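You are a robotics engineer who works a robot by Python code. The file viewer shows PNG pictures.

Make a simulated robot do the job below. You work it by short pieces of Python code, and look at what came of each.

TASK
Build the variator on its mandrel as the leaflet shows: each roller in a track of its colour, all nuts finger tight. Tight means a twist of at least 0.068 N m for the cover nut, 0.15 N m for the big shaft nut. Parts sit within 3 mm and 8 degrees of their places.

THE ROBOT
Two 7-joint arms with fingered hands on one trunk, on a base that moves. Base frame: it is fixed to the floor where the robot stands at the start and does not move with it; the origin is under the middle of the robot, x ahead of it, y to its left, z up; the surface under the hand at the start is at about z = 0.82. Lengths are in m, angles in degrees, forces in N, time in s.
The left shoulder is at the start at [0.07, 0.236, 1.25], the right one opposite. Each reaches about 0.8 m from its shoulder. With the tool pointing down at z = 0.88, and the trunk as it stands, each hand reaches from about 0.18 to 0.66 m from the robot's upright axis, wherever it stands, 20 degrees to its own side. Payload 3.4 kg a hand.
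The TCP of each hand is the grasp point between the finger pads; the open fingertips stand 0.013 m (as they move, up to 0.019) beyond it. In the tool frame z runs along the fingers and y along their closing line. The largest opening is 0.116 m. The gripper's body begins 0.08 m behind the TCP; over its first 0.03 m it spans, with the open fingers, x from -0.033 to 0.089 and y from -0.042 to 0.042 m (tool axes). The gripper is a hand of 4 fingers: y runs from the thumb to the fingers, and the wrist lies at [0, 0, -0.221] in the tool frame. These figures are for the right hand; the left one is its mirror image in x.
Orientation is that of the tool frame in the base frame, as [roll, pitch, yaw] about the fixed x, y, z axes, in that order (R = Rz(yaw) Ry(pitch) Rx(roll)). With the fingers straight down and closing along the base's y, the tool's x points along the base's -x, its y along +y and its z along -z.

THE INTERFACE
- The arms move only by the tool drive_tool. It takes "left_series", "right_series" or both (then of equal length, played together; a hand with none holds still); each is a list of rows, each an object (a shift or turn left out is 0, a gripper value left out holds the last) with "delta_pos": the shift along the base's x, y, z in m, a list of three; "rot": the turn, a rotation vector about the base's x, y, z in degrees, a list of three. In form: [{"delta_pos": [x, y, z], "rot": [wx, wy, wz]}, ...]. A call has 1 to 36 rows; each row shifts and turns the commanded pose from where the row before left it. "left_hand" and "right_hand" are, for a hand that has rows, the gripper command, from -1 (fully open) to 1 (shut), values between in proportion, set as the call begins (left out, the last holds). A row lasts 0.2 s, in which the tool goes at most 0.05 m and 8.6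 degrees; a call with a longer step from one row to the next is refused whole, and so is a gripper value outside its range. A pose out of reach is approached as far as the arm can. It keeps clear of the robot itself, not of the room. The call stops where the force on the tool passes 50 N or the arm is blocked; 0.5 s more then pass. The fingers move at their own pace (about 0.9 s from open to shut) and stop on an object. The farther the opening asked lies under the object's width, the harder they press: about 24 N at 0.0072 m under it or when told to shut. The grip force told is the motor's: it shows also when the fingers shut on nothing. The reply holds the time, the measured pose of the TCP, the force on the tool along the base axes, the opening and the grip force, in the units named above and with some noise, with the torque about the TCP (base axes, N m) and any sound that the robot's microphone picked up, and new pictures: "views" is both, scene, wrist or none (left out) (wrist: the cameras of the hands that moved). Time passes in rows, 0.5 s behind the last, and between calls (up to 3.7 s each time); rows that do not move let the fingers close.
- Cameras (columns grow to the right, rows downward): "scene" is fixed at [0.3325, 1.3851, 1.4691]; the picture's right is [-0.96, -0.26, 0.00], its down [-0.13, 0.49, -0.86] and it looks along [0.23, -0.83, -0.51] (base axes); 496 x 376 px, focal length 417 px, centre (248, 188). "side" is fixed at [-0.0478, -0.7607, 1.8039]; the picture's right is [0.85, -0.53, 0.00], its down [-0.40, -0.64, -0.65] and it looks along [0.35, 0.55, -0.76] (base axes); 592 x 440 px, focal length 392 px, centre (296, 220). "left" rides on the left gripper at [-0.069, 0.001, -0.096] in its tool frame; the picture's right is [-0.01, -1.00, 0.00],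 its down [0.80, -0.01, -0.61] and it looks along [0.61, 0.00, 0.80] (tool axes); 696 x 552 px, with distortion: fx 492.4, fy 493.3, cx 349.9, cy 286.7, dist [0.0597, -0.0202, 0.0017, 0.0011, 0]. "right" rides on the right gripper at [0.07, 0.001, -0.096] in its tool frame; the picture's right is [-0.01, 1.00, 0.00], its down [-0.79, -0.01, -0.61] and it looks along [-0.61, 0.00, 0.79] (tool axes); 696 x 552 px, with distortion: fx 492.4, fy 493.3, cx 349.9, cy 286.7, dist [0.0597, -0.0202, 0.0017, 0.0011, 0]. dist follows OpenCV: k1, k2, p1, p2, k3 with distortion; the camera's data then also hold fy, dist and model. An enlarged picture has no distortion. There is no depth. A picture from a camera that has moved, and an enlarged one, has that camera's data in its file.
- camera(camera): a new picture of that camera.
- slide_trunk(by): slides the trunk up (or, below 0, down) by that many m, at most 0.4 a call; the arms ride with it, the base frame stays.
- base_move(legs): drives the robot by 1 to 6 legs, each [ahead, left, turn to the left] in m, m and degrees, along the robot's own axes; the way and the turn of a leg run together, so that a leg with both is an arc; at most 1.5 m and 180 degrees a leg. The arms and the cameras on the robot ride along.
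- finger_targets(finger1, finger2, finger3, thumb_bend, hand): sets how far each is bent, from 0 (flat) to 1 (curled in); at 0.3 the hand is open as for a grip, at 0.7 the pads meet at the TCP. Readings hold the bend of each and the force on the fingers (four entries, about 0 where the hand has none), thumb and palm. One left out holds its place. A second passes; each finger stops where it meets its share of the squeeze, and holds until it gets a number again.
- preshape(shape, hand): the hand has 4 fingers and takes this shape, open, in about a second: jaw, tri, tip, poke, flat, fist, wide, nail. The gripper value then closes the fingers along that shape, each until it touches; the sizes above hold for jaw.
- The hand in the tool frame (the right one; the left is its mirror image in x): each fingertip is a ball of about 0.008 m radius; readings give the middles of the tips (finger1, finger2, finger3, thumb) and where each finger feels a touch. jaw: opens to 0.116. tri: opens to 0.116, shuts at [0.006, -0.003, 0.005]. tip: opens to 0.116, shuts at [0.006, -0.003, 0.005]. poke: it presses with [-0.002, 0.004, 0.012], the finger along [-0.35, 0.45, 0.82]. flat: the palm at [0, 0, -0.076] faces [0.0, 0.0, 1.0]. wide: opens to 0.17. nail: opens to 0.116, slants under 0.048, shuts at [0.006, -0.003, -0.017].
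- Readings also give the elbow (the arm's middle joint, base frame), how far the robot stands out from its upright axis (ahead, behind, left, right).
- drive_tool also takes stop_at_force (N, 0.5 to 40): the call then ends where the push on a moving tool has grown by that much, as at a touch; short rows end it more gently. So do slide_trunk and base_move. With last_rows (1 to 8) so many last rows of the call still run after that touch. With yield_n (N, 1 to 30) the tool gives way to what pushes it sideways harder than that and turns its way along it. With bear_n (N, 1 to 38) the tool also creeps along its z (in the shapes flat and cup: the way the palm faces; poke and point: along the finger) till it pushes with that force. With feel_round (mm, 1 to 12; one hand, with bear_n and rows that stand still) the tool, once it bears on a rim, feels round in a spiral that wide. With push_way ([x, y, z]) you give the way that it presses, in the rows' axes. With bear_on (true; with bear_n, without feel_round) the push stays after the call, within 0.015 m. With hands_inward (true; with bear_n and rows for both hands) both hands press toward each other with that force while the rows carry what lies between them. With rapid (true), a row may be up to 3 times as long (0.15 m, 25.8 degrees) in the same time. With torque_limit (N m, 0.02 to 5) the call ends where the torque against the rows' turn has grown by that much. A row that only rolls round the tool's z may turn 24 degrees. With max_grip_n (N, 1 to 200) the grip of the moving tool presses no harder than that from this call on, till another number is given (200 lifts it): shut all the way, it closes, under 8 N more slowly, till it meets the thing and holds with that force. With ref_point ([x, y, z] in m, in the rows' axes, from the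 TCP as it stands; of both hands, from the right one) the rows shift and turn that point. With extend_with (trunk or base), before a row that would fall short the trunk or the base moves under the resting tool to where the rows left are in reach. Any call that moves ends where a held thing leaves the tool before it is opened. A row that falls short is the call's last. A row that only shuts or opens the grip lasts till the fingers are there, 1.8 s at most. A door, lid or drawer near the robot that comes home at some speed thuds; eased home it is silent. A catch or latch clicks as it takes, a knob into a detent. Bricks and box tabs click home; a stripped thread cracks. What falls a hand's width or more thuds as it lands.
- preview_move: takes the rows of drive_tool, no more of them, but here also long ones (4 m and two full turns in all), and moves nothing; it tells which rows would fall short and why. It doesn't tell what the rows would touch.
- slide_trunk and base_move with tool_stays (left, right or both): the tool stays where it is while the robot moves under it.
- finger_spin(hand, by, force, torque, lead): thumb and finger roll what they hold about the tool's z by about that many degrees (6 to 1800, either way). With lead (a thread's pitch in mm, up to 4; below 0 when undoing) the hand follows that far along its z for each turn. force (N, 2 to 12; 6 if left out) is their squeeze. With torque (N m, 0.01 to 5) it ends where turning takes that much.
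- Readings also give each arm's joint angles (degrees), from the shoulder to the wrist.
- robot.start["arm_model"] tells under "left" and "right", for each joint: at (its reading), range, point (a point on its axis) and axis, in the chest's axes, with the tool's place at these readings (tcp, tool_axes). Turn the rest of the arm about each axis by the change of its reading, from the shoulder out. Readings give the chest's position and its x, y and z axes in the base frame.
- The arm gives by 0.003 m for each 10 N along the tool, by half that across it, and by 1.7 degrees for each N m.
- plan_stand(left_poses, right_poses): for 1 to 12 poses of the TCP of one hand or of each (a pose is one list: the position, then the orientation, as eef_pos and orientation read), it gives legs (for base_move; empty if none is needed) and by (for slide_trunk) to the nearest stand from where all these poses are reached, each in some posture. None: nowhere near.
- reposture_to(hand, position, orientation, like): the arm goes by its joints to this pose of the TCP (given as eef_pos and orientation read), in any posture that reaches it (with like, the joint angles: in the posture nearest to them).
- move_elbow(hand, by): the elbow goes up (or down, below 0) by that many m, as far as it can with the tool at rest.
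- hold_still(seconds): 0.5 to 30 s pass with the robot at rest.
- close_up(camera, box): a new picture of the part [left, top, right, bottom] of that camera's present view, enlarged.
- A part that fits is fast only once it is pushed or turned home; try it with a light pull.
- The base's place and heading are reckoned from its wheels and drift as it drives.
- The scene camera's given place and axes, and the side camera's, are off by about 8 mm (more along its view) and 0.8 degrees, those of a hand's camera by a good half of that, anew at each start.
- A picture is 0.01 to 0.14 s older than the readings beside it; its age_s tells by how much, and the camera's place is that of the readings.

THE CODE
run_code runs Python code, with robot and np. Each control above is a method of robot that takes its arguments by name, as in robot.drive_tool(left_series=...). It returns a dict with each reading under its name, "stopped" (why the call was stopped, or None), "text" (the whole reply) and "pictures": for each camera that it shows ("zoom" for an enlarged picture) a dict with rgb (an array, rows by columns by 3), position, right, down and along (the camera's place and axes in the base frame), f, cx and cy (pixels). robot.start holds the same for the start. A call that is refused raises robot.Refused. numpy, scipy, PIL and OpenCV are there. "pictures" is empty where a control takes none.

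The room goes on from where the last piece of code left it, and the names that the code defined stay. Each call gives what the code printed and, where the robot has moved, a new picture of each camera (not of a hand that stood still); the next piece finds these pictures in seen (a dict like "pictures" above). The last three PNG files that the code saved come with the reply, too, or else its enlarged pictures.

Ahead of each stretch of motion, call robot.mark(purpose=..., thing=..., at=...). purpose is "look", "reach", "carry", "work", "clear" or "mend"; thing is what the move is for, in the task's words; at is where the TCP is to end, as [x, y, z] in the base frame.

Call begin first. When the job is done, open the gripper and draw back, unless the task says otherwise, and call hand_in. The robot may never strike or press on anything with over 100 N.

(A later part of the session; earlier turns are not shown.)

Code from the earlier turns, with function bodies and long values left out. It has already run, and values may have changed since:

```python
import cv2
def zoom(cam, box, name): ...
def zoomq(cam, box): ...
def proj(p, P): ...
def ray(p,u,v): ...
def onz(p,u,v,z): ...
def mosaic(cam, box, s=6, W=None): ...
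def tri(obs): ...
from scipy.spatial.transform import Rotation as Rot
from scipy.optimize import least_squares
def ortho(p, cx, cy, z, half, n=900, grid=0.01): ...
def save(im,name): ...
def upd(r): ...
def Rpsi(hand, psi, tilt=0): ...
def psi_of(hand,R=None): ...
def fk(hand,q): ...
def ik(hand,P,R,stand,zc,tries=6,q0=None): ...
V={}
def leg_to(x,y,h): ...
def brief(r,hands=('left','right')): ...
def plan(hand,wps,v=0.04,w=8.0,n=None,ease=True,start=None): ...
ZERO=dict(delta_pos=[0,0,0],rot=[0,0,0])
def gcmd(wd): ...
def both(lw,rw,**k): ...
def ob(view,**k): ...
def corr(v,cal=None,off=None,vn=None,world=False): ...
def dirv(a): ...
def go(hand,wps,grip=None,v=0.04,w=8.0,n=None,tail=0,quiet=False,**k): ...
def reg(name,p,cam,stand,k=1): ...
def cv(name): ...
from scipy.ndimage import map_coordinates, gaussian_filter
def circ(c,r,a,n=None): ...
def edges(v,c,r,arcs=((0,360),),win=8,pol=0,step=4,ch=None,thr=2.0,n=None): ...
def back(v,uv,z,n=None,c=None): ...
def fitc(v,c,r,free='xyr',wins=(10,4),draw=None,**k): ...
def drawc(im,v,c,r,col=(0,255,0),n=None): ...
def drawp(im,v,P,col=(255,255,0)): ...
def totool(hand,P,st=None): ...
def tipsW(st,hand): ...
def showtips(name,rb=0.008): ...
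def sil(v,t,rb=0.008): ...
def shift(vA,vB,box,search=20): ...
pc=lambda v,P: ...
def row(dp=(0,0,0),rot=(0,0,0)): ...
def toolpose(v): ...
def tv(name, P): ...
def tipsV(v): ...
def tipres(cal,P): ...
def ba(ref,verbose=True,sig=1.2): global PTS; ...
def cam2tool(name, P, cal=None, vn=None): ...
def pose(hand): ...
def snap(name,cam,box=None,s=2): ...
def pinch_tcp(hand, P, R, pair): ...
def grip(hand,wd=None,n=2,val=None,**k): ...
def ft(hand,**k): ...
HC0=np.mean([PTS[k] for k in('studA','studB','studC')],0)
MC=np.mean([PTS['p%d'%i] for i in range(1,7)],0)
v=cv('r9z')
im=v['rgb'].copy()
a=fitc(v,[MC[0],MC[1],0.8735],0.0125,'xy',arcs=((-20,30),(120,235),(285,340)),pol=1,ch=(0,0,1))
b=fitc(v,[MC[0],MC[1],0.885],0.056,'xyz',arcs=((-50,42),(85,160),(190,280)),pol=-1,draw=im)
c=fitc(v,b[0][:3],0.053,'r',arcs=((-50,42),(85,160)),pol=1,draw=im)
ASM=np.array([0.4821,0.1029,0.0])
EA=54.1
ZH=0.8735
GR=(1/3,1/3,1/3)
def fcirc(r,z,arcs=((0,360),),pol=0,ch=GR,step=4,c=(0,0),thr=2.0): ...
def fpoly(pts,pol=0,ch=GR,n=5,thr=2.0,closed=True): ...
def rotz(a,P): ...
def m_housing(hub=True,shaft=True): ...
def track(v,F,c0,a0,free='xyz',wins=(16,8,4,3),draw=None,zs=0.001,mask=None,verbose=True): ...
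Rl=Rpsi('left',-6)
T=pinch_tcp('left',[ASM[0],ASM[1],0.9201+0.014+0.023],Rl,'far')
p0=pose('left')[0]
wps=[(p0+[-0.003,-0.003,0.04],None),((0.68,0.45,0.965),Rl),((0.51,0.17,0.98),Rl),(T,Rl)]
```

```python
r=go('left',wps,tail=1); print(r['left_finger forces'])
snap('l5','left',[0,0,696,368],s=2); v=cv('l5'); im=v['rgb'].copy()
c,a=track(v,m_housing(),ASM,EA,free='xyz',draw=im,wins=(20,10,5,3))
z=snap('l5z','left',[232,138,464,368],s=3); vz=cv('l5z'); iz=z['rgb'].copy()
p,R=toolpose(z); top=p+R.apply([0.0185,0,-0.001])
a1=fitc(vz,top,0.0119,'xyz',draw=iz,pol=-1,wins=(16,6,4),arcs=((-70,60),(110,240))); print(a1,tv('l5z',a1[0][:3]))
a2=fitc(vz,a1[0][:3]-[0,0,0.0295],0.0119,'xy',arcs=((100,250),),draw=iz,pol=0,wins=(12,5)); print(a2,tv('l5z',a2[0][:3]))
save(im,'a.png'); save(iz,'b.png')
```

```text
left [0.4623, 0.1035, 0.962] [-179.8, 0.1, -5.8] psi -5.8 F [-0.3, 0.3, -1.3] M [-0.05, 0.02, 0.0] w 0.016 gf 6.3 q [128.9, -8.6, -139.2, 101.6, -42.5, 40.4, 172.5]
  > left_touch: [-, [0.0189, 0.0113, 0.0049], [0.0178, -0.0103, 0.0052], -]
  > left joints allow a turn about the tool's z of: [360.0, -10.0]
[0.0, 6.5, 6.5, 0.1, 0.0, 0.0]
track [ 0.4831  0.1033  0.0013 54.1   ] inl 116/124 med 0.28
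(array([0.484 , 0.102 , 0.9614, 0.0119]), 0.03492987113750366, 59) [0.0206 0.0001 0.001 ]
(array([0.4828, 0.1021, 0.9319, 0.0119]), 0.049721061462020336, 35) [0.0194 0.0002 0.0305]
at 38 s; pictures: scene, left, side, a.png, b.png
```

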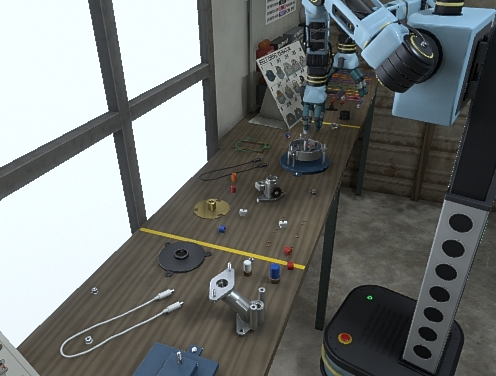

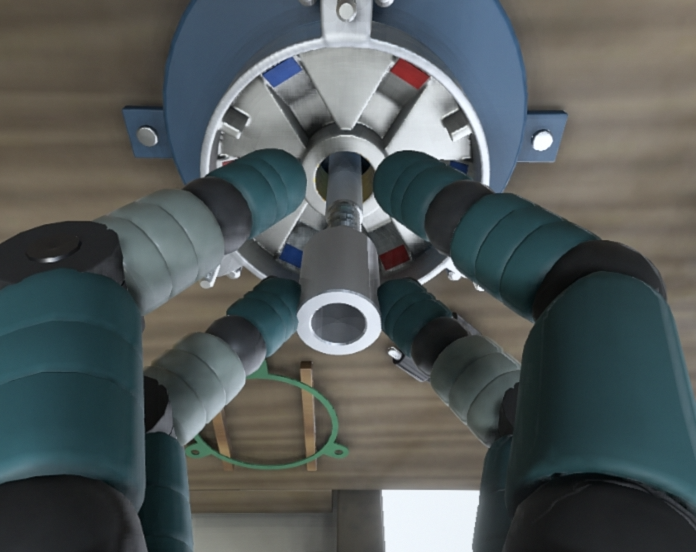

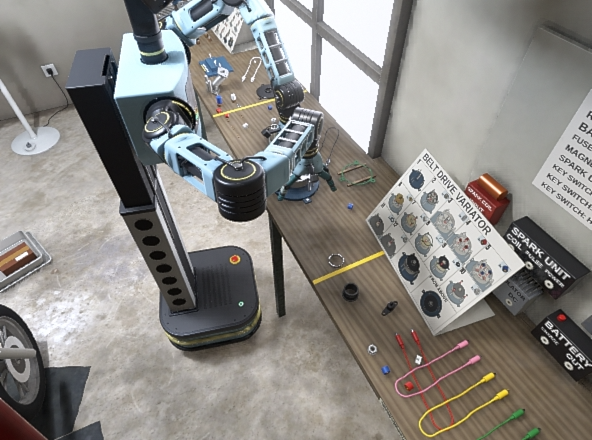

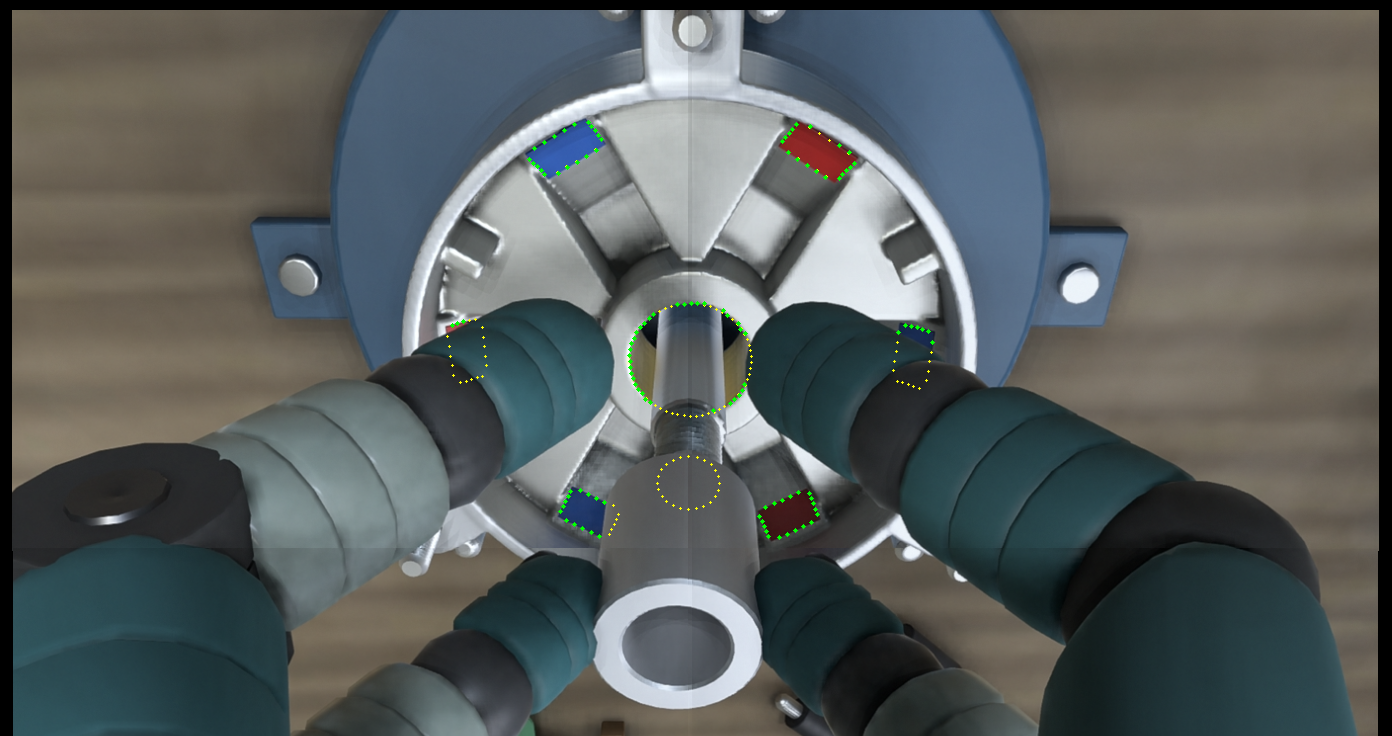

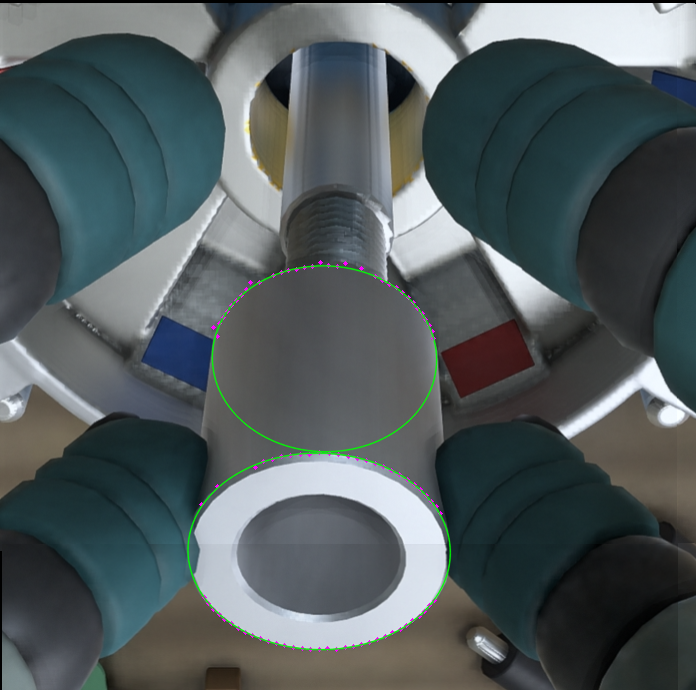

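```python
def descend(hand,dxy,dz,step=0.005,force=4,first=None,rot=(0,0,0),**k):
    n=max(1,int(np.ceil(abs(dz)/step))); rows=[row((0,0,dz/n)) for i in range(n)]
    rows[0]=row((dxy[0],dxy[1],dz/n),rot)
    r=upd(robot.drive_tool(**{hand+'_series':rows},stop_at_force=force,**k)); brief(r,(hand,)); print(r[hand+'_finger forces']); return r
r=descend('left',(0.0006,0.0008),0.889-pose('left')[0][2],force=4)
snap('l6','left',[116,92,580,460],s=2); save(V['l6']['rgb'],'a.png')
```

```text
left [0.4638, 0.1052, 0.8895] [-179.8, 0.1, -5.8] psi -5.8 F [-2.0, -0.6, -0.4] M [-0.04, 0.02, 0.0] w 0.016 gf 6.9 q [120.0, -16.1, -146.9, 96.6, -42.9, 31.8, 172.7]
  > left_touch: [-, [0.0194, 0.0111, 0.005], [0.018, -0.0108, 0.0049], -]
  > left joints allow a turn about the tool's z of: [360.0, 0.0]
[0.0, 6.9, 6.8, 0.0, 0.0, 0.0]
at 42 s; pictures: scene, left, side, a.png
```

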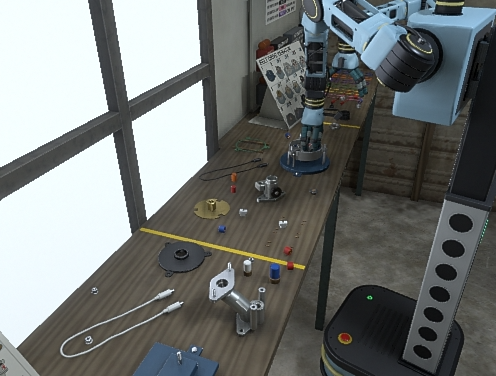

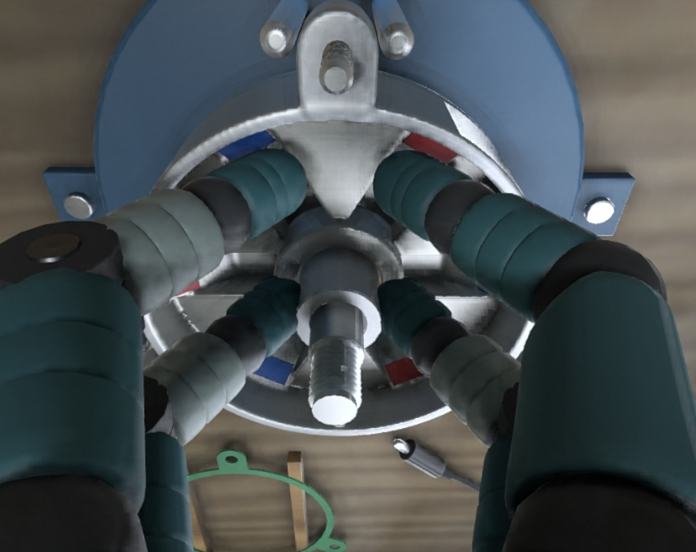

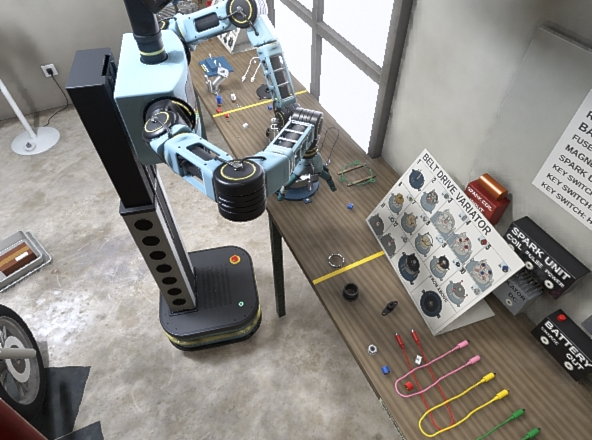

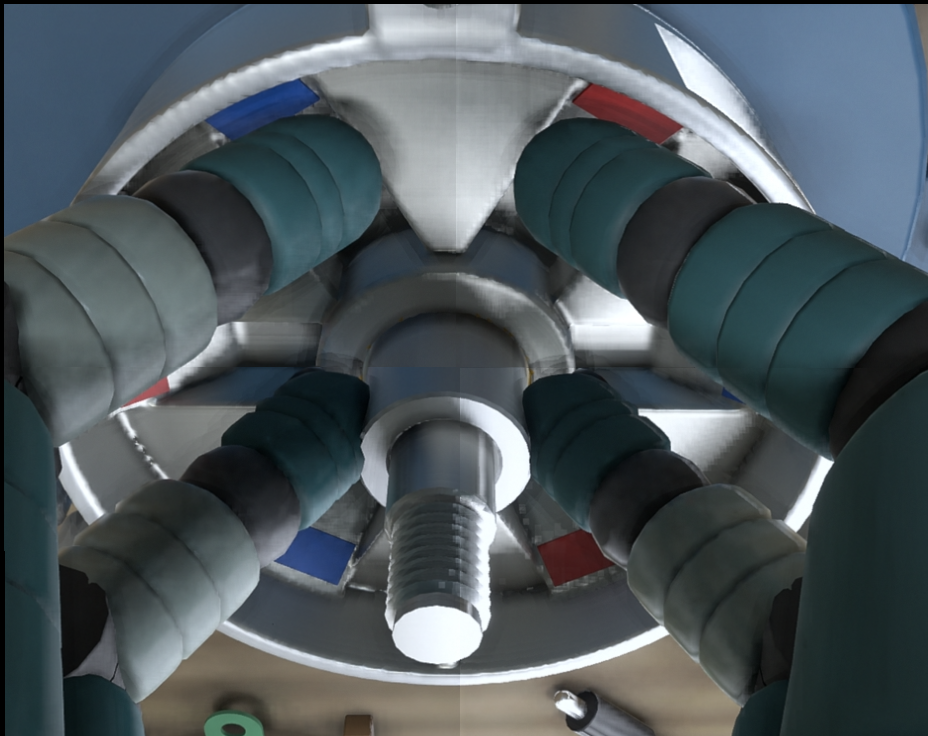

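```python
robot.mark(purpose="clear",thing="sleeve",at=[0.464,0.105,0.96])
r=ft('left',finger2=0.585,finger3=0.585)
snap('l7','left',[116,92,580,460],s=2); v=cv('l7'); im=v['rgb'].copy()
c,a=track(v,m_housing(hub=False),ASM,EA,free='xyz',draw=im,wins=(20,10,5,3))
drawc(im,v,c+[0,0,0.8755],0.012)
save(im,'a.png')
```

```text
left [0.4634, 0.1054, 0.889] [-179.8, 0.1, -5.8] psi -5.8 F [-0.1, 0.5, -0.3] M [0.0, -0.02, 0.04] w 0.016 gf 0.1 q [120.0, -16.2, -146.9, 96.8, -42.9, 31.6, 172.9]
[[-0.0202, 0.0151, 0.005], [0.0188, 0.024, 0.0043], [0.019, -0.0262, 0.0044], [-0.0192, -0.0165, 0.0044]] [0.1, 0.1, 0.0, 0.0, 0.0, 0.0] [0.65, 0.58, 0.58, 0.65]
track [ 0.4827  0.1033 -0.0005 54.1   ] inl 74/88 med 0.42
at 44 s; pictures: scene, side, a.png
```

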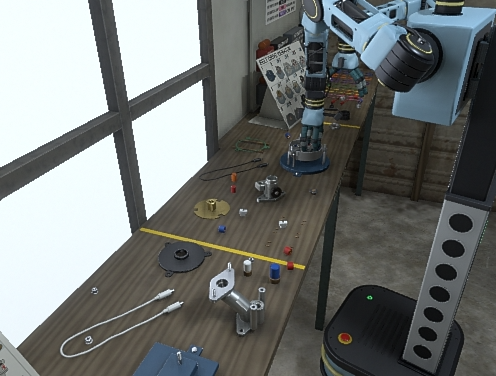

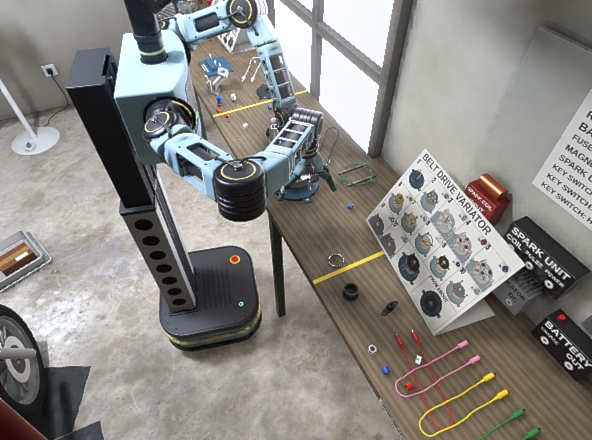

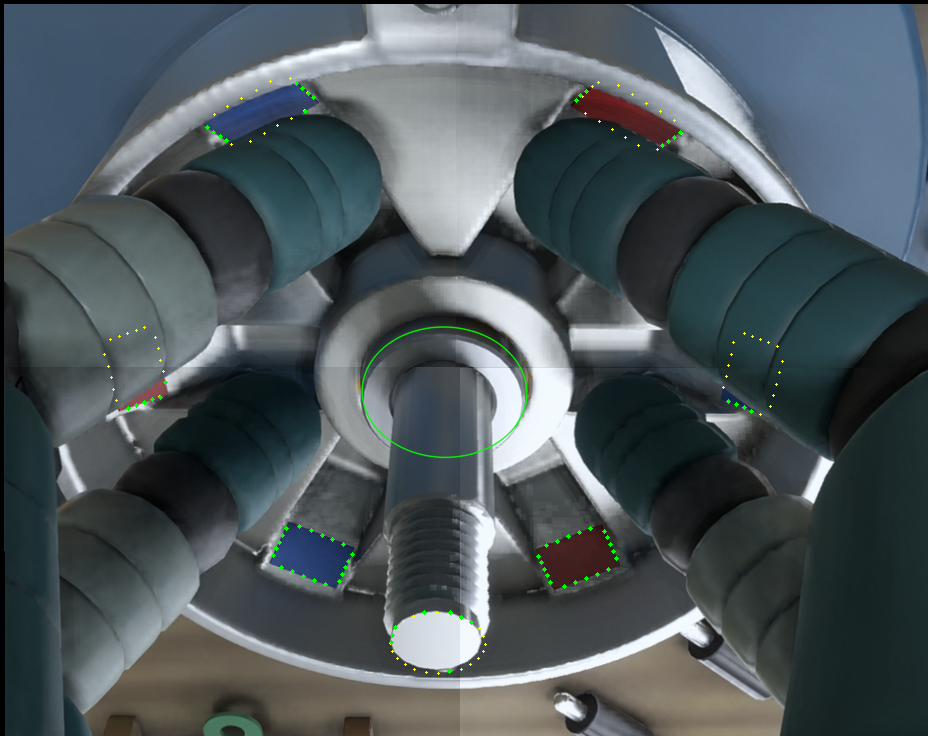

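```python
def symfit(obs,x0):
    # obs: (view, centre(hub top), track angle, side(+1 ccw/-1 cw), u,v); point (r,t,z)
    def f(x): return np.concatenate([proj(v,c+rotz(a,[x[0],s*x[1],x[2]]))[0]-[u,w] for v,c,a,s,u,w in obs])
    s=least_squares(f,x0,x_scale=1e-3); return (s.x*1000).round(1),np.abs(s.fun).max().round(1)
v4=cv('r4'); c4=PTS['bush']; v5=cv('l5'); c5=np.array([0.4831,0.1033,0.0013+ZH])
print('kink',symfit([(v4,c4,-38.8,1,445,396),(v4,c4,141.2,-1,965,391),(v4,c4,-98.8,1,497,127),(v5,c5,204.1,-1,634,183),(v5,c5,204.1,1,580,213)],[0.03,0.008,-0.015]))
print('wall top inner',symfit([(v4,c4,-38.8,-1,535,310),(v4,c4,141.2,1,874,306),(v4,c4,-98.8,-1,676,198),(v4,c4,-158.8,1,733,198)],[0.017,0.008,-0.005]))
print('wall top outer',symfit([(v4,c4,-38.8,-1,245,319),(v4,c4,141.2,1,1165,305),(v4,c4,-38.8,1,288,450),(v4,c4,141.2,-1,1128,440)],[0.05,0.008,-0.002]))
print('rib top inner',symfit([(v4,c4,111.2,1,1046,609),(v4,c4,-8.8,-1,378,617),(v5,c5,114.1,1,903,277),(v5,c5,234.1,-1,480,272)],[0.044,0.0,0.012]))
print('rib foot inner',symfit([(v4,c4,111.2,1,1008,530),(v4,c4,-8.8,-1,406,537),(v5,c5,114.1,1,886,245),(v5,c5,234.1,-1,497,240)],[0.044,0.0,0.0]))
save(np.hstack([ortho(cv('r9'),0.577,-0.095,0.83,0.02,500,0.005),ortho(cv('r1'),0.577,-0.095,0.83,0.02,500,0.005),ortho(cv('l1'),0.45,0.599,0.83,0.02,500,0.005)]),'a.png')
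print([(n,PTS[n]) for n in ['blue1','red1','red2']])
```

```text
kink (array([ 33. ,   6.4, -12.7]), np.float64(2.4))
wall top inner (array([18.8,  7.6, -5.3]), np.float64(2.8))
wall top outer (array([50.3,  8.4, -3. ]), np.float64(2.6))
rib top inner (array([44.7,  0.3, 11.9]), np.float64(4.9))
rib foot inner (array([44.3,  0.8, -3.7]), np.float64(2.6))
[('blue1', array([ 0.5767, -0.0948,  0.8291])), ('red1', array([0.4502, 0.5984, 0.8298])), ('red2', array([0.4353, 0.651 , 0.8299]))]
at 44 s; pictures: a.png
```

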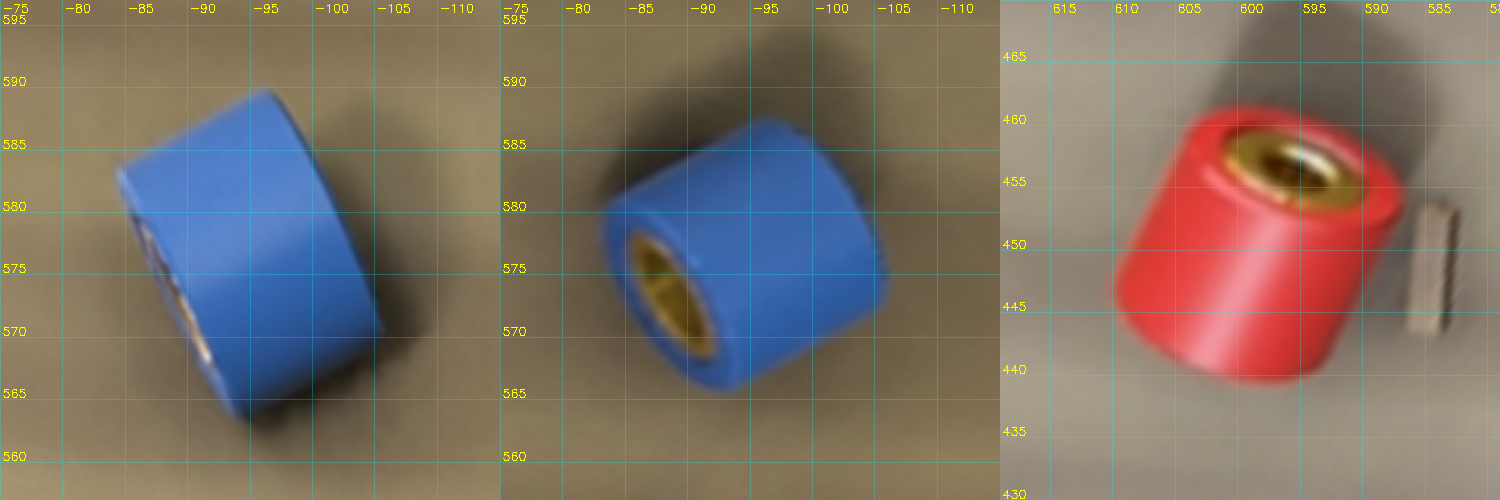

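```python
from scipy.spatial import ConvexHull
ZT=0.8205; RR=0.009; RL=0.0138
def hulldist(pts,Q):
    eq=ConvexHull(pts).equations; return (Q@eq[:,:2].T+eq[:,2]).max(1)
def cylpts(c,head,el=0,R=None,L=None):
    R=R or RR; L=L or RL
    ax=dirv(head)*np.cos(np.radians(el))+[0,0,np.sin(np.radians(el))]; e1=dirv(head+90); e2=np.cross(ax,e1); a=np.radians(np.arange(0,360,7.5))
    C=np.outer(np.cos(a),e1)+np.outer(np.sin(a),e2)
    return np.vstack([c+R*C+s*ax*(L/2-0.0005) for s in(-1,1)]+[c+(R-0.0005)*C+s*ax*L/2 for s in(-1,1)])
def cmask(im,col):
    x=cv2.GaussianBlur(im.astype(np.float32),(0,0),0.8); R,G,B=x[...,0],x[...,1],x[...,2]; S=x.sum(2)+20
    if col=='red': return ((R-np.maximum(G,B))/S>0.13)
    if col=='blue': return ((B-G)/S>0.105)&((B-R)/S>0.2)
def blob(v,c,col,rad=0.014):
    m=cmask(v['rgb'],col).astype(np.uint8); u=proj(v,c)[0]; k=rad*v['f']/np.linalg.norm(c-v['position'])
    roi=np.zeros_like(m); cv2.circle(roi,(int(u[0]),int(u[1])),int(k*1.6),1,-1); m=cv2.morphologyEx(m*roi,cv2.MORPH_OPEN,np.ones((3,3),np.uint8))
    cs,_=cv2.findContours(m,cv2.RETR_EXTERNAL,cv2.CHAIN_APPROX_NONE)
    cs=[x for x in cs if cv2.contourArea(x)>0.15*k*k]
    cs.sort(key=lambda x:np.linalg.norm(x[:,0].mean(0)-u)); return cs[0][:,0].astype(float)
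def fitroller(v,c,head,col,free='xya',draw=None,recenter=True,keep=None,el=0):
    Q=blob(v,np.array(c,float),col); c=np.array(c,float)
    if keep is not None: Q=Q[keep(Q)]
    if recenter: c=onz(v,*(Q.min(0)+Q.max(0))/2,c[2])
    best=None; idx=['xyzaeRL'.index(f) for f in free]
    for h in ([head] if head is not None else range(0,180,30)):
        x=np.r_[c,h,el,RR,RL]
        for sc in (4,1):
            def f(p):
                y=x.copy(); y[idx]=p; return hulldist(proj(v,cylpts(y[:3],*y[3:])),Q)+0.5
            s=least_squares(f,x[idx],loss='cauchy',f_scale=sc,x_scale=np.array([1e-3]*3+[3,3,1e-3,1e-3])[idx]); x[idx]=s.x
        if best is None or s.cost<best[0]: best=(s.cost,x.copy(),np.median(np.abs(s.fun)))
    x=best[1]; print('roller',x.round(4),'med %.2f'%best[2])
    if draw is not None:
        P=proj(v,cylpts(x[:3],*x[3:])); cv2.polylines(draw,[np.round(P[ConvexHull(P).vertices]*16).astype(np.int32)],True,(0,255,0),1,cv2.LINE_AA,4)
    return x
def crop(im,v,P,half=150,k=1):
    u=proj(v,P)[0]; M=np.array([[k,0,half*k-u[0]*k],[0,k,half*k-u[1]*k]]); return cv2.warpAffine(im,M,(int(2*half*k),int(2*half*k)),flags=cv2.INTER_CUBIC)
ims=[]; RO={}
for nm,n,c,col,fr in [('r9','blue1',(0.577,-0.095),'blue','xyaRL'),('l1','red1',(0.45,0.598),'red','xyaRL'),('l1','red2',(0.435,0.651),'red','xya'),('sc1','blue2',(0.628,0.556),'blue','xya'),('sd3','blue3',(0.321,-0.577),'blue','xya'),('sd3','red3',(0.343,-0.635),'red','xya')]:
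    v=cv(nm); im=v['rgb'].copy(); print(n,end=' '); RO[n]=fitroller(v,[*c,ZT+RR],None,col,free=fr,draw=im); ims.append(crop(im,v,RO[n][:3],50,2.4))
save(np.hstack(ims),'a.png')
v=corr(V['l5']); p,R=toolpose(V['l5'])
for n,u in dict(dip=(445,425),pip=(130,520),dipR=(905,430),pipR=(1200,590)).items():
    d=R.inv().apply(ray(v,*u)); o=R.inv().apply(v['position']-p); print(n,o+d*(-0.0195-o[0])/d[0])
```

```text
blue1 roller [  0.5771  -0.0955   0.8295 119.3609   0.       0.0084   0.0126] med 0.33
red1 roller [  0.4505   0.5984   0.8295 -28.0643   0.       0.0091   0.0148] med 0.21
red2 roller [  0.4353   0.6509   0.8295 109.7027   0.       0.009    0.0138] med 0.73
blue2 roller [0.6324 0.5527 0.8295 5.1184 0.     0.009  0.0138] med 0.57
blue3 roller [ 0.3207 -0.5773  0.8295 73.9556  0.      0.009   0.0138] med 0.78
red3 roller [ 0.3432 -0.6357  0.8295  2.9286  0.      0.009   0.0138] med 0.95
dip [-0.0195  0.0234 -0.0103]
pip [-0.0195  0.0474 -0.028 ]
dipR [-0.0195 -0.0237 -0.0102]
pipR [-0.0195 -0.0436 -0.0362]
at 44 s; pictures: a.png
```

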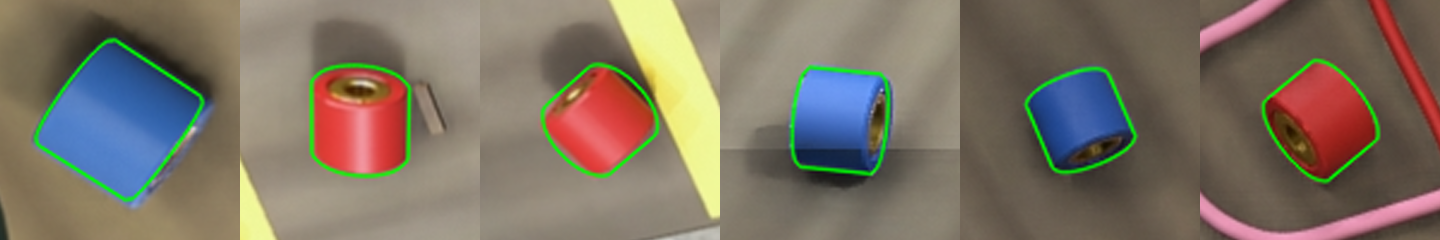

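```python
def cmask(im,col):
    x=cv2.GaussianBlur(im.astype(np.float32),(0,0),0.8); R,G,B=x[...,0],x[...,1],x[...,2]; S=x.sum(2)+20
    if col=='red': return ((R-np.maximum(G,B))/S>0.12)
    if col=='blue': return ((B-G)/S>0.085)&((B-R)/S>0.13)
RL=0.0142
RO['red2']=fitroller(cv('l1'),[0.435,0.651,ZT+RR],20,'red')
Rl=Rpsi('left',242); G=pinch_tcp('left',RO['red1'][:3]+[0,0,0.0035],Rl,'near'); print(G)
p0=pose('left')[0]
wps=[(p0+[0,0,0.056],None),((0.445,0.2,0.97),Rpsi('left',325)),(G+[0,-0.04,0.085],Rpsi('left',250)),(G+[0,0,0.035],Rl)]
rows=plan('left',wps,v=0.04); print(len(rows)); print(robot.preview_move(left_series=rows)['text'])
robot.mark(purpose="reach",thing="red roller",at=[float(x) for x in G])
r=go('left',wps,tail=1)
r=ft('left',finger2=0.0,finger3=0.0,finger1=0.6,thumb_bend=0.6)
snap('l8','left',[116,0,580,368],s=3); v=cv('l8'); im=v['rgb'].copy()
x=fitroller(v,RO['red1'][:3],RO['red1'][3],'red',free='xyaRL',draw=im)
save(im[:700,300:1100],'a.png')
```

```text
roller [ 0.4351  0.6512  0.8295 14.8285  0.      0.009   0.0142] med 0.67
[0.4416 0.5816 0.838 ]
18
left hand would fall short: row 10, 11, 12, 13, 14, 15, 16 (row 10: joint 3, 4 at its end (1 is at the shoulder); short by 0.007 m and 1.0 degrees; another posture of the arm reaches the last pose; with extend_with the robot looks for a place from which the rows are in reach)
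left fingertips at the last pose, as now bent (base frame): [[0.436, 0.604, 0.867], [0.409, 0.575, 0.867], [0.454, 0.551, 0.867], [0.463, 0.589, 0.867]]
left [0.4408, 0.3296, 0.9621] [179.7, 0.0, -64.3] psi -64.3 F [0.8, 0.6, 0.6] M [0.03, 0.03, -0.01] w 0.0159 gf 0.1 q [130.0, 51.6, -146.7, 144.1, -94.0, 57.3, 126.9]
  > left hand out of reach, approached as far as the arm can: row 10 (row 10: joint 3, 4 at its end (1 is at the shoulder); short by 0.01 m and 2.0 degrees)
  > left joints allow a turn about the tool's z of: [300.0, -40.0]
left [0.4413, 0.3306, 0.9647] [179.7, 0.0, -64.3] psi -64.3 F [1.1, 0.8, 0.0] M [-0.01, 0.0, -0.02] w 0.03 gf 0.1 q [129.9, 51.3, -146.4, 143.9, -93.7, 57.3, 127.0]
[[-0.0187, 0.0219, 0.0053], [0.0187, 0.0873, -0.0069], [0.0193, -0.0858, -0.0076], [-0.0182, -0.0226, 0.0054]] [0.0, 0.0, 0.0, 0.1, 0.0, 0.0] [0.6, 0.07, 0.08, 0.6]
Traceback (most recent call last):
  File "code45", line 16, in <module>
    x=fitroller(v,RO['red1'][:3],RO['red1'][3],'red',free='xyaRL',draw=im)
  File "code44", line 22, in fitroller
    Q=blob(v,np.array(c,float),col); c=np.array(c,float)
  File "code44", line 20, in blob
    cs.sort(key=lambda x:np.linalg.norm(x[:,0].mean(0)-u)); return cs[0][:,0].astype(float)
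                                                                   ~~^^^
IndexError: list index out of range
at 49 s; pictures: scene, left, side, 318_zoom.png, 319_zoom.png, 320_zoom.png
```

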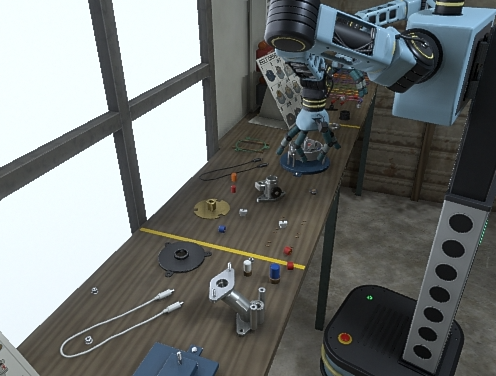

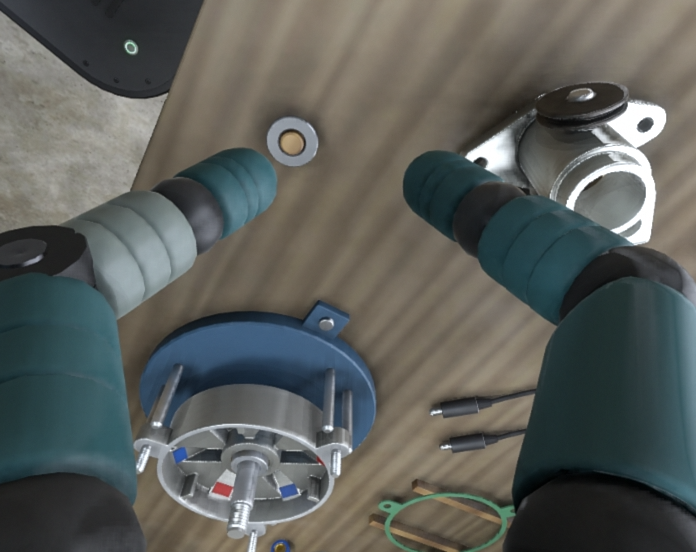

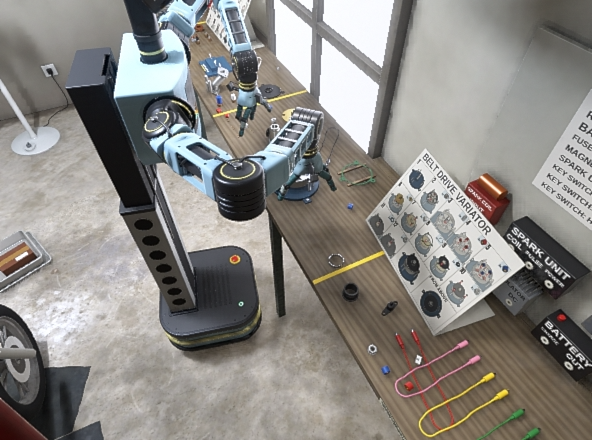

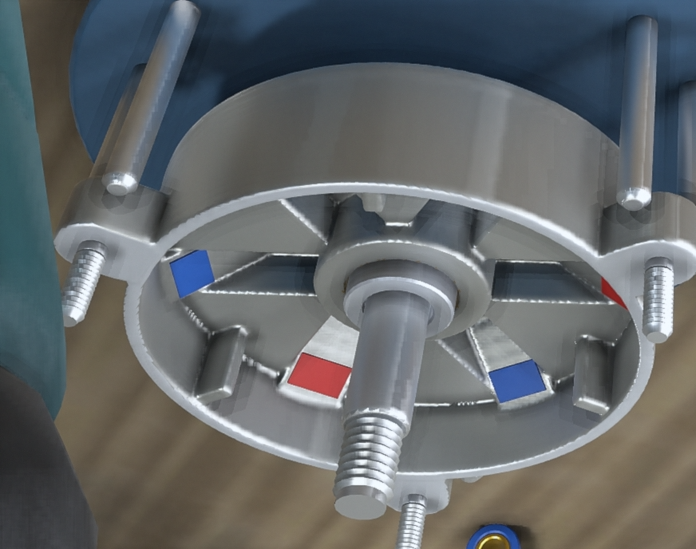

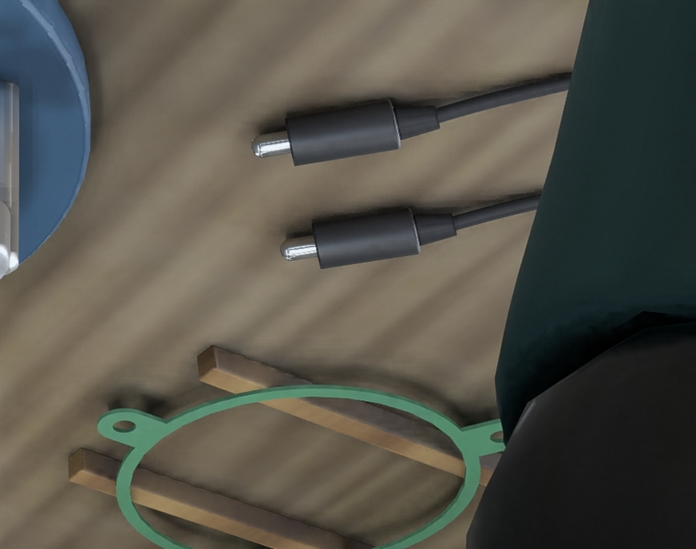

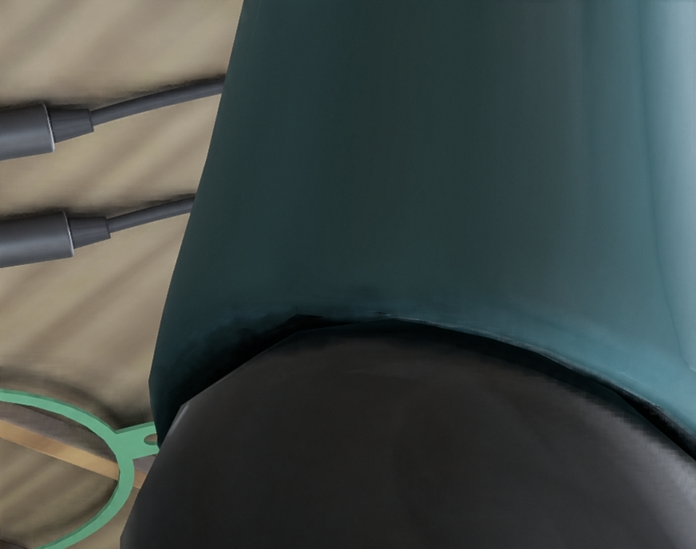

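```python
def go(hand,wps,grip=None,v=0.04,w=8.0,n=None,tail=0,quiet=False,pre=(),force=False,**k):
    rows=list(pre)+plan(hand,wps,v=v,w=w,n=n)+[ZERO]*tail
    assert len(rows)<=36,len(rows)
    t=robot.preview_move(**{hand+'_series':rows})['text']
    if not t.startswith('every row is in reach') and not force: raise RuntimeError(t.split('\n')[0])
    if grip is not None: k[hand+'_hand']=grip
    r=upd(robot.drive_tool(**{hand+'_series':rows},**k))
    if not quiet: brief(r,(hand,))
    return r
def prev(hand,wps,**k):
    rows=plan(hand,wps,**k); print(len(rows),'rows:',robot.preview_move(**{hand+'_series':rows})['text'].split('\n')[0])
snap('l8','left',[0,0,696,552],s=2); save(V['l8']['rgb'],'a.png')
v=cv('l8'); track(v,m_housing(hub=False),ASM,EA,free='xyza')
wps=[((0.495,0.44,0.945),Rpsi('left',270)),(G+[0.015,-0.03,0.065],Rpsi('left',248)),(G+[0,0,0.035],Rl)]
prev('left',wps)
```

```text
track [ 0.4836  0.1042  0.0012 54.2998] inl 92/93 med 0.31
9 rows: every row is in reach
at 49 s; pictures: scene, side, a.png
```

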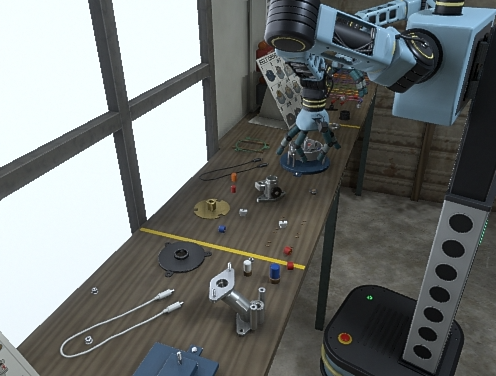

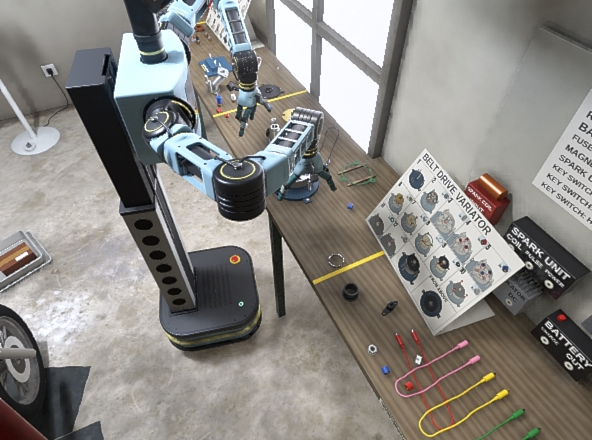

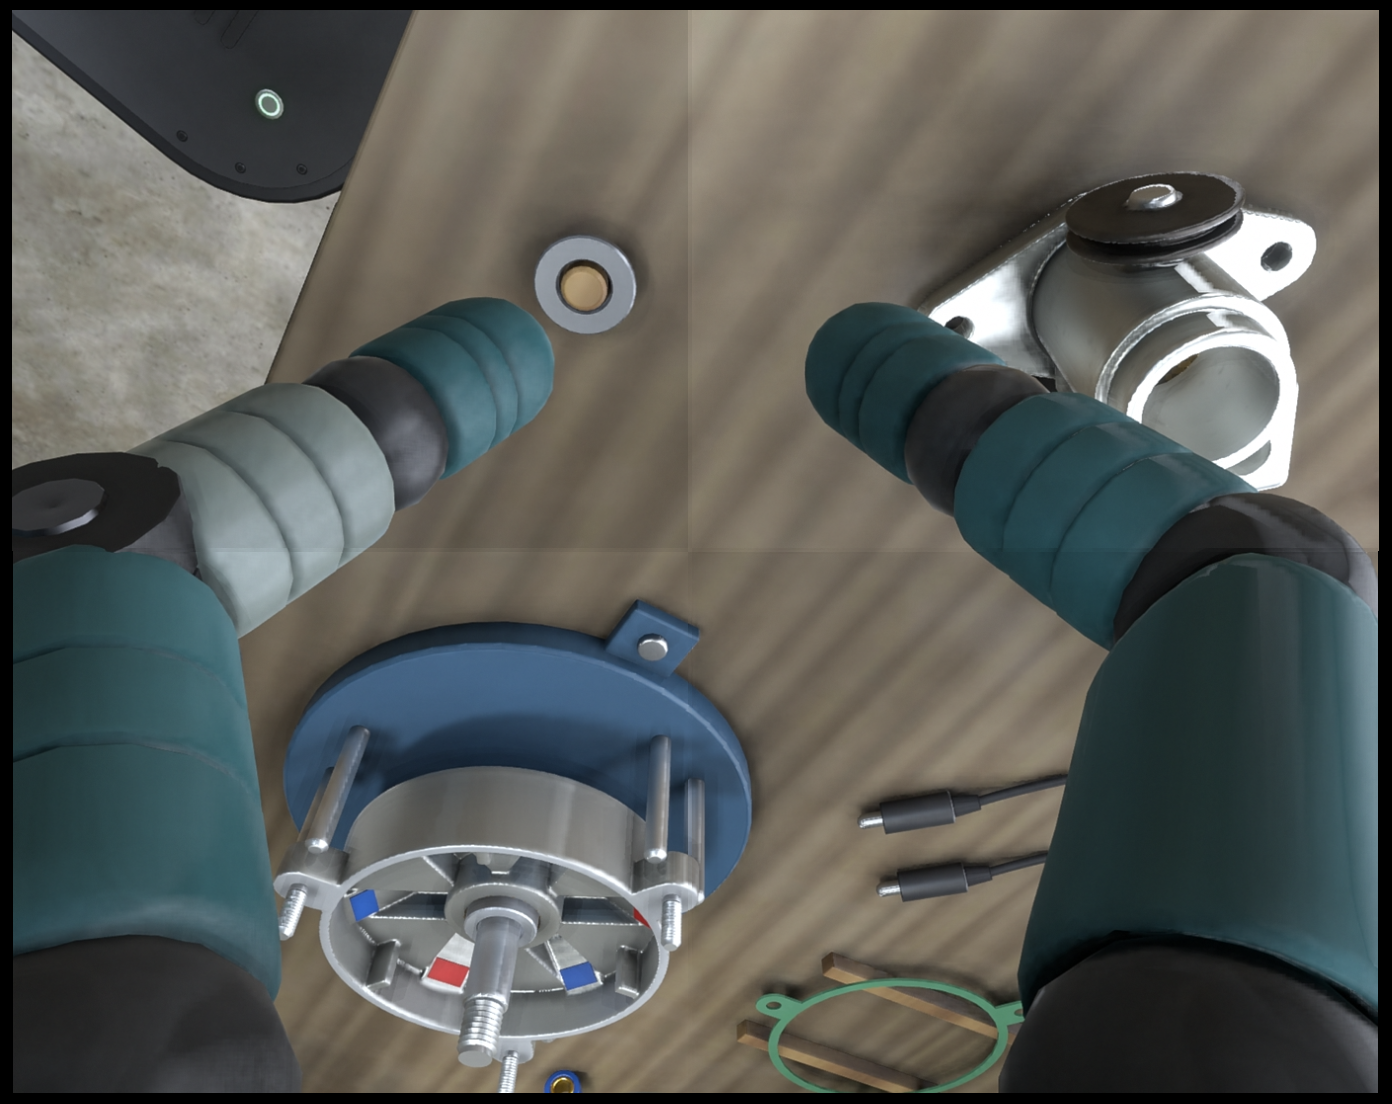

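```python
ob('l8',peg=(585,287),scrA=(653,647),shaft=(474,1055),p5=(317,846),p4=(656,853),hA=(671,942),hC=(286,932),g1=(773,1006),plug2=(861,822),plug1=(879,890))
ob('l5',scrA=(1079,284),scrB=(298,275),hC=(692,31),hB=(413,568))
ob('l7',shaft=(437,640))
ba(1)
robot.mark(purpose="reach",thing="red roller",at=[float(x) for x in G])
r=go('left',wps,tail=1); print(r['left_fingertips'])
snap('l9','left',[232,46,464,230],s=3); v=cv('l9'); im=v['rgb'].copy()
x=fitroller(v,RO['red1'][:3],RO['red1'][3],'red',free='xyaRL',draw=im)
save(im,'a.png')
```

```text
left rot [-0.1  -0.07 -0.25] +- [0.13 0.12 0.11] t [ 3.4  2.3 -2.8] +- [0.4 0.5 0.7]
right rot [-0.24 -0.38 -0.17] +- [0.09 0.1  0.1 ] t [-3.6  0.8 -0.7] +- [0.4 0.4 0.6]
{0: array([ 1.14,  3.99, -0.  ])}
left [0.443, 0.5775, 0.8693] [-179.9, -0.4, -118.2] psi -118.2 F [-0.1, 0.1, 0.5] M [-0.02, 0.01, 0.01] w 0.0301 gf 0.1 q [93.3, 122.7, -128.6, 132.6, -117.0, 65.7, 7.9]
  > left joints allow a turn about the tool's z of: [190.0, -180.0]
[[-0.0187, 0.0219, 0.0053], [0.0194, 0.0923, -0.0104], [0.0194, -0.0919, -0.0116], [-0.0182, -0.0226, 0.0054]]
roller [  0.4523   0.5974   0.8295 -26.7427   0.       0.009    0.0141] med 0.24
at 52 s; pictures: scene, left, side, a.png
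```

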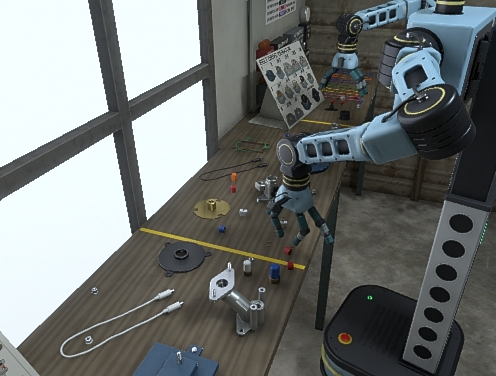

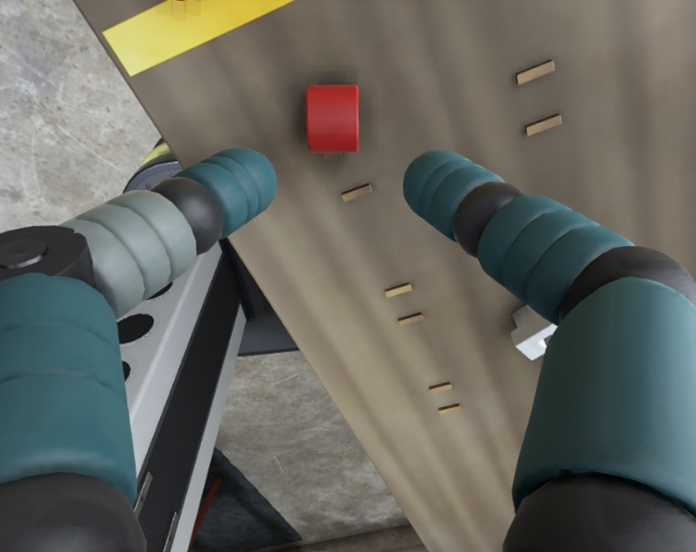

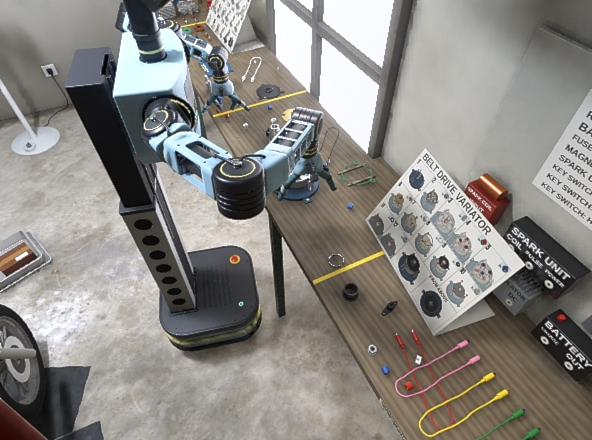

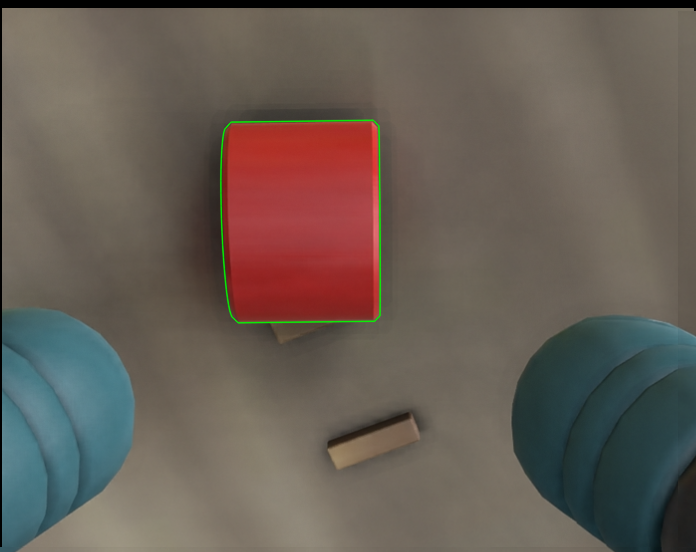

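```python
RL=0.0141
Rl=Rpsi('left',x[3]+270); G=pinch_tcp('left',x[:3]+[0,0,0.0035],Rl,'near'); print(G)
r=go('left',[(G,Rl)],v=0.012)
r=ft('left',finger1=0.76,thumb_bend=0.76)
def inhand(hand,name,col,draw=True):
    snap(name,hand,[232,92,464,276],s=3); v=cv(name); im=v['rgb'].copy(); p,R=toolpose(V[name])
    c0=p+R.apply([0.019*(1 if hand=='right' else -1),0,0.0085])
    def keep(Q):
        # drop contour points that border on the fingers
        x=cv2.GaussianBlur(v['rgb'].astype(np.float32),(0,0),1); teal=((x[...,1]-x[...,0])>8)&((x[...,2]-x[...,0])>8)&((x[...,2]-x[...,1])<0.12*x.sum(2)*0.6)
        teal=cv2.morphologyEx(teal.astype(np.uint8),cv2.MORPH_OPEN,np.ones((7,7),np.uint8)); teal=cv2.dilate(teal,np.ones((17,17),np.uint8))
        return teal[Q[:,1].astype(int),Q[:,0].astype(int)]==0
    x=fitroller(v,c0,psi_of(hand,R)+90,col,free='xyza',draw=im,recenter=False,keep=keep)
    t=tv(name,x[:3]); da=(x[3]-psi_of(hand,R)-90+90)%180-90
    print('in tool',(t*1000).round(1),'skew %.1f'%da); return t,da,im
t,da,im=inhand('left','l10','red'); save(im,'a.png')
```

```text
[0.4437 0.5805 0.838 ]
left [0.4427, 0.5809, 0.839] [180.0, 0.2, -116.8] psi -116.8 F [-0.7, 0.2, -0.1] M [0.0, -0.01, 0.0] w 0.0301 gf 0.0 q [85.4, 115.8, -128.9, 128.8, -119.1, 56.4, 14.4]
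  > left joints allow a turn about the tool's z of: [190.0, -180.0]
left [0.4427, 0.5807, 0.8392] [180.0, 0.3, -116.8] psi -116.8 F [-0.2, -0.2, 0.6] M [0.04, 0.02, 0.02] w 0.0095 gf 11.4 q [85.3, 115.7, -128.9, 128.9, -119.1, 56.5, 14.5]
  > left_touch: [[-0.0196, 0.0132, 0.0036], -, -, [-0.0192, -0.001, 0.0039]]
[[-0.019, 0.0172, 0.0046], [0.0194, 0.0923, -0.0104], [0.0194, -0.0919, -0.0116], [-0.0192, -0.0057, 0.004]] [11.7, 0.0, 0.0, 0.1, 11.8, 0.1] [0.63, 0.0, 0.01, 0.7]
roller [  0.4467   0.5999   0.83   -27.0452   0.       0.009    0.0141] med 0.30
in tool [-18.4   5.6   9.1] skew -0.4
at 54 s; pictures: scene, left, side, a.png
```

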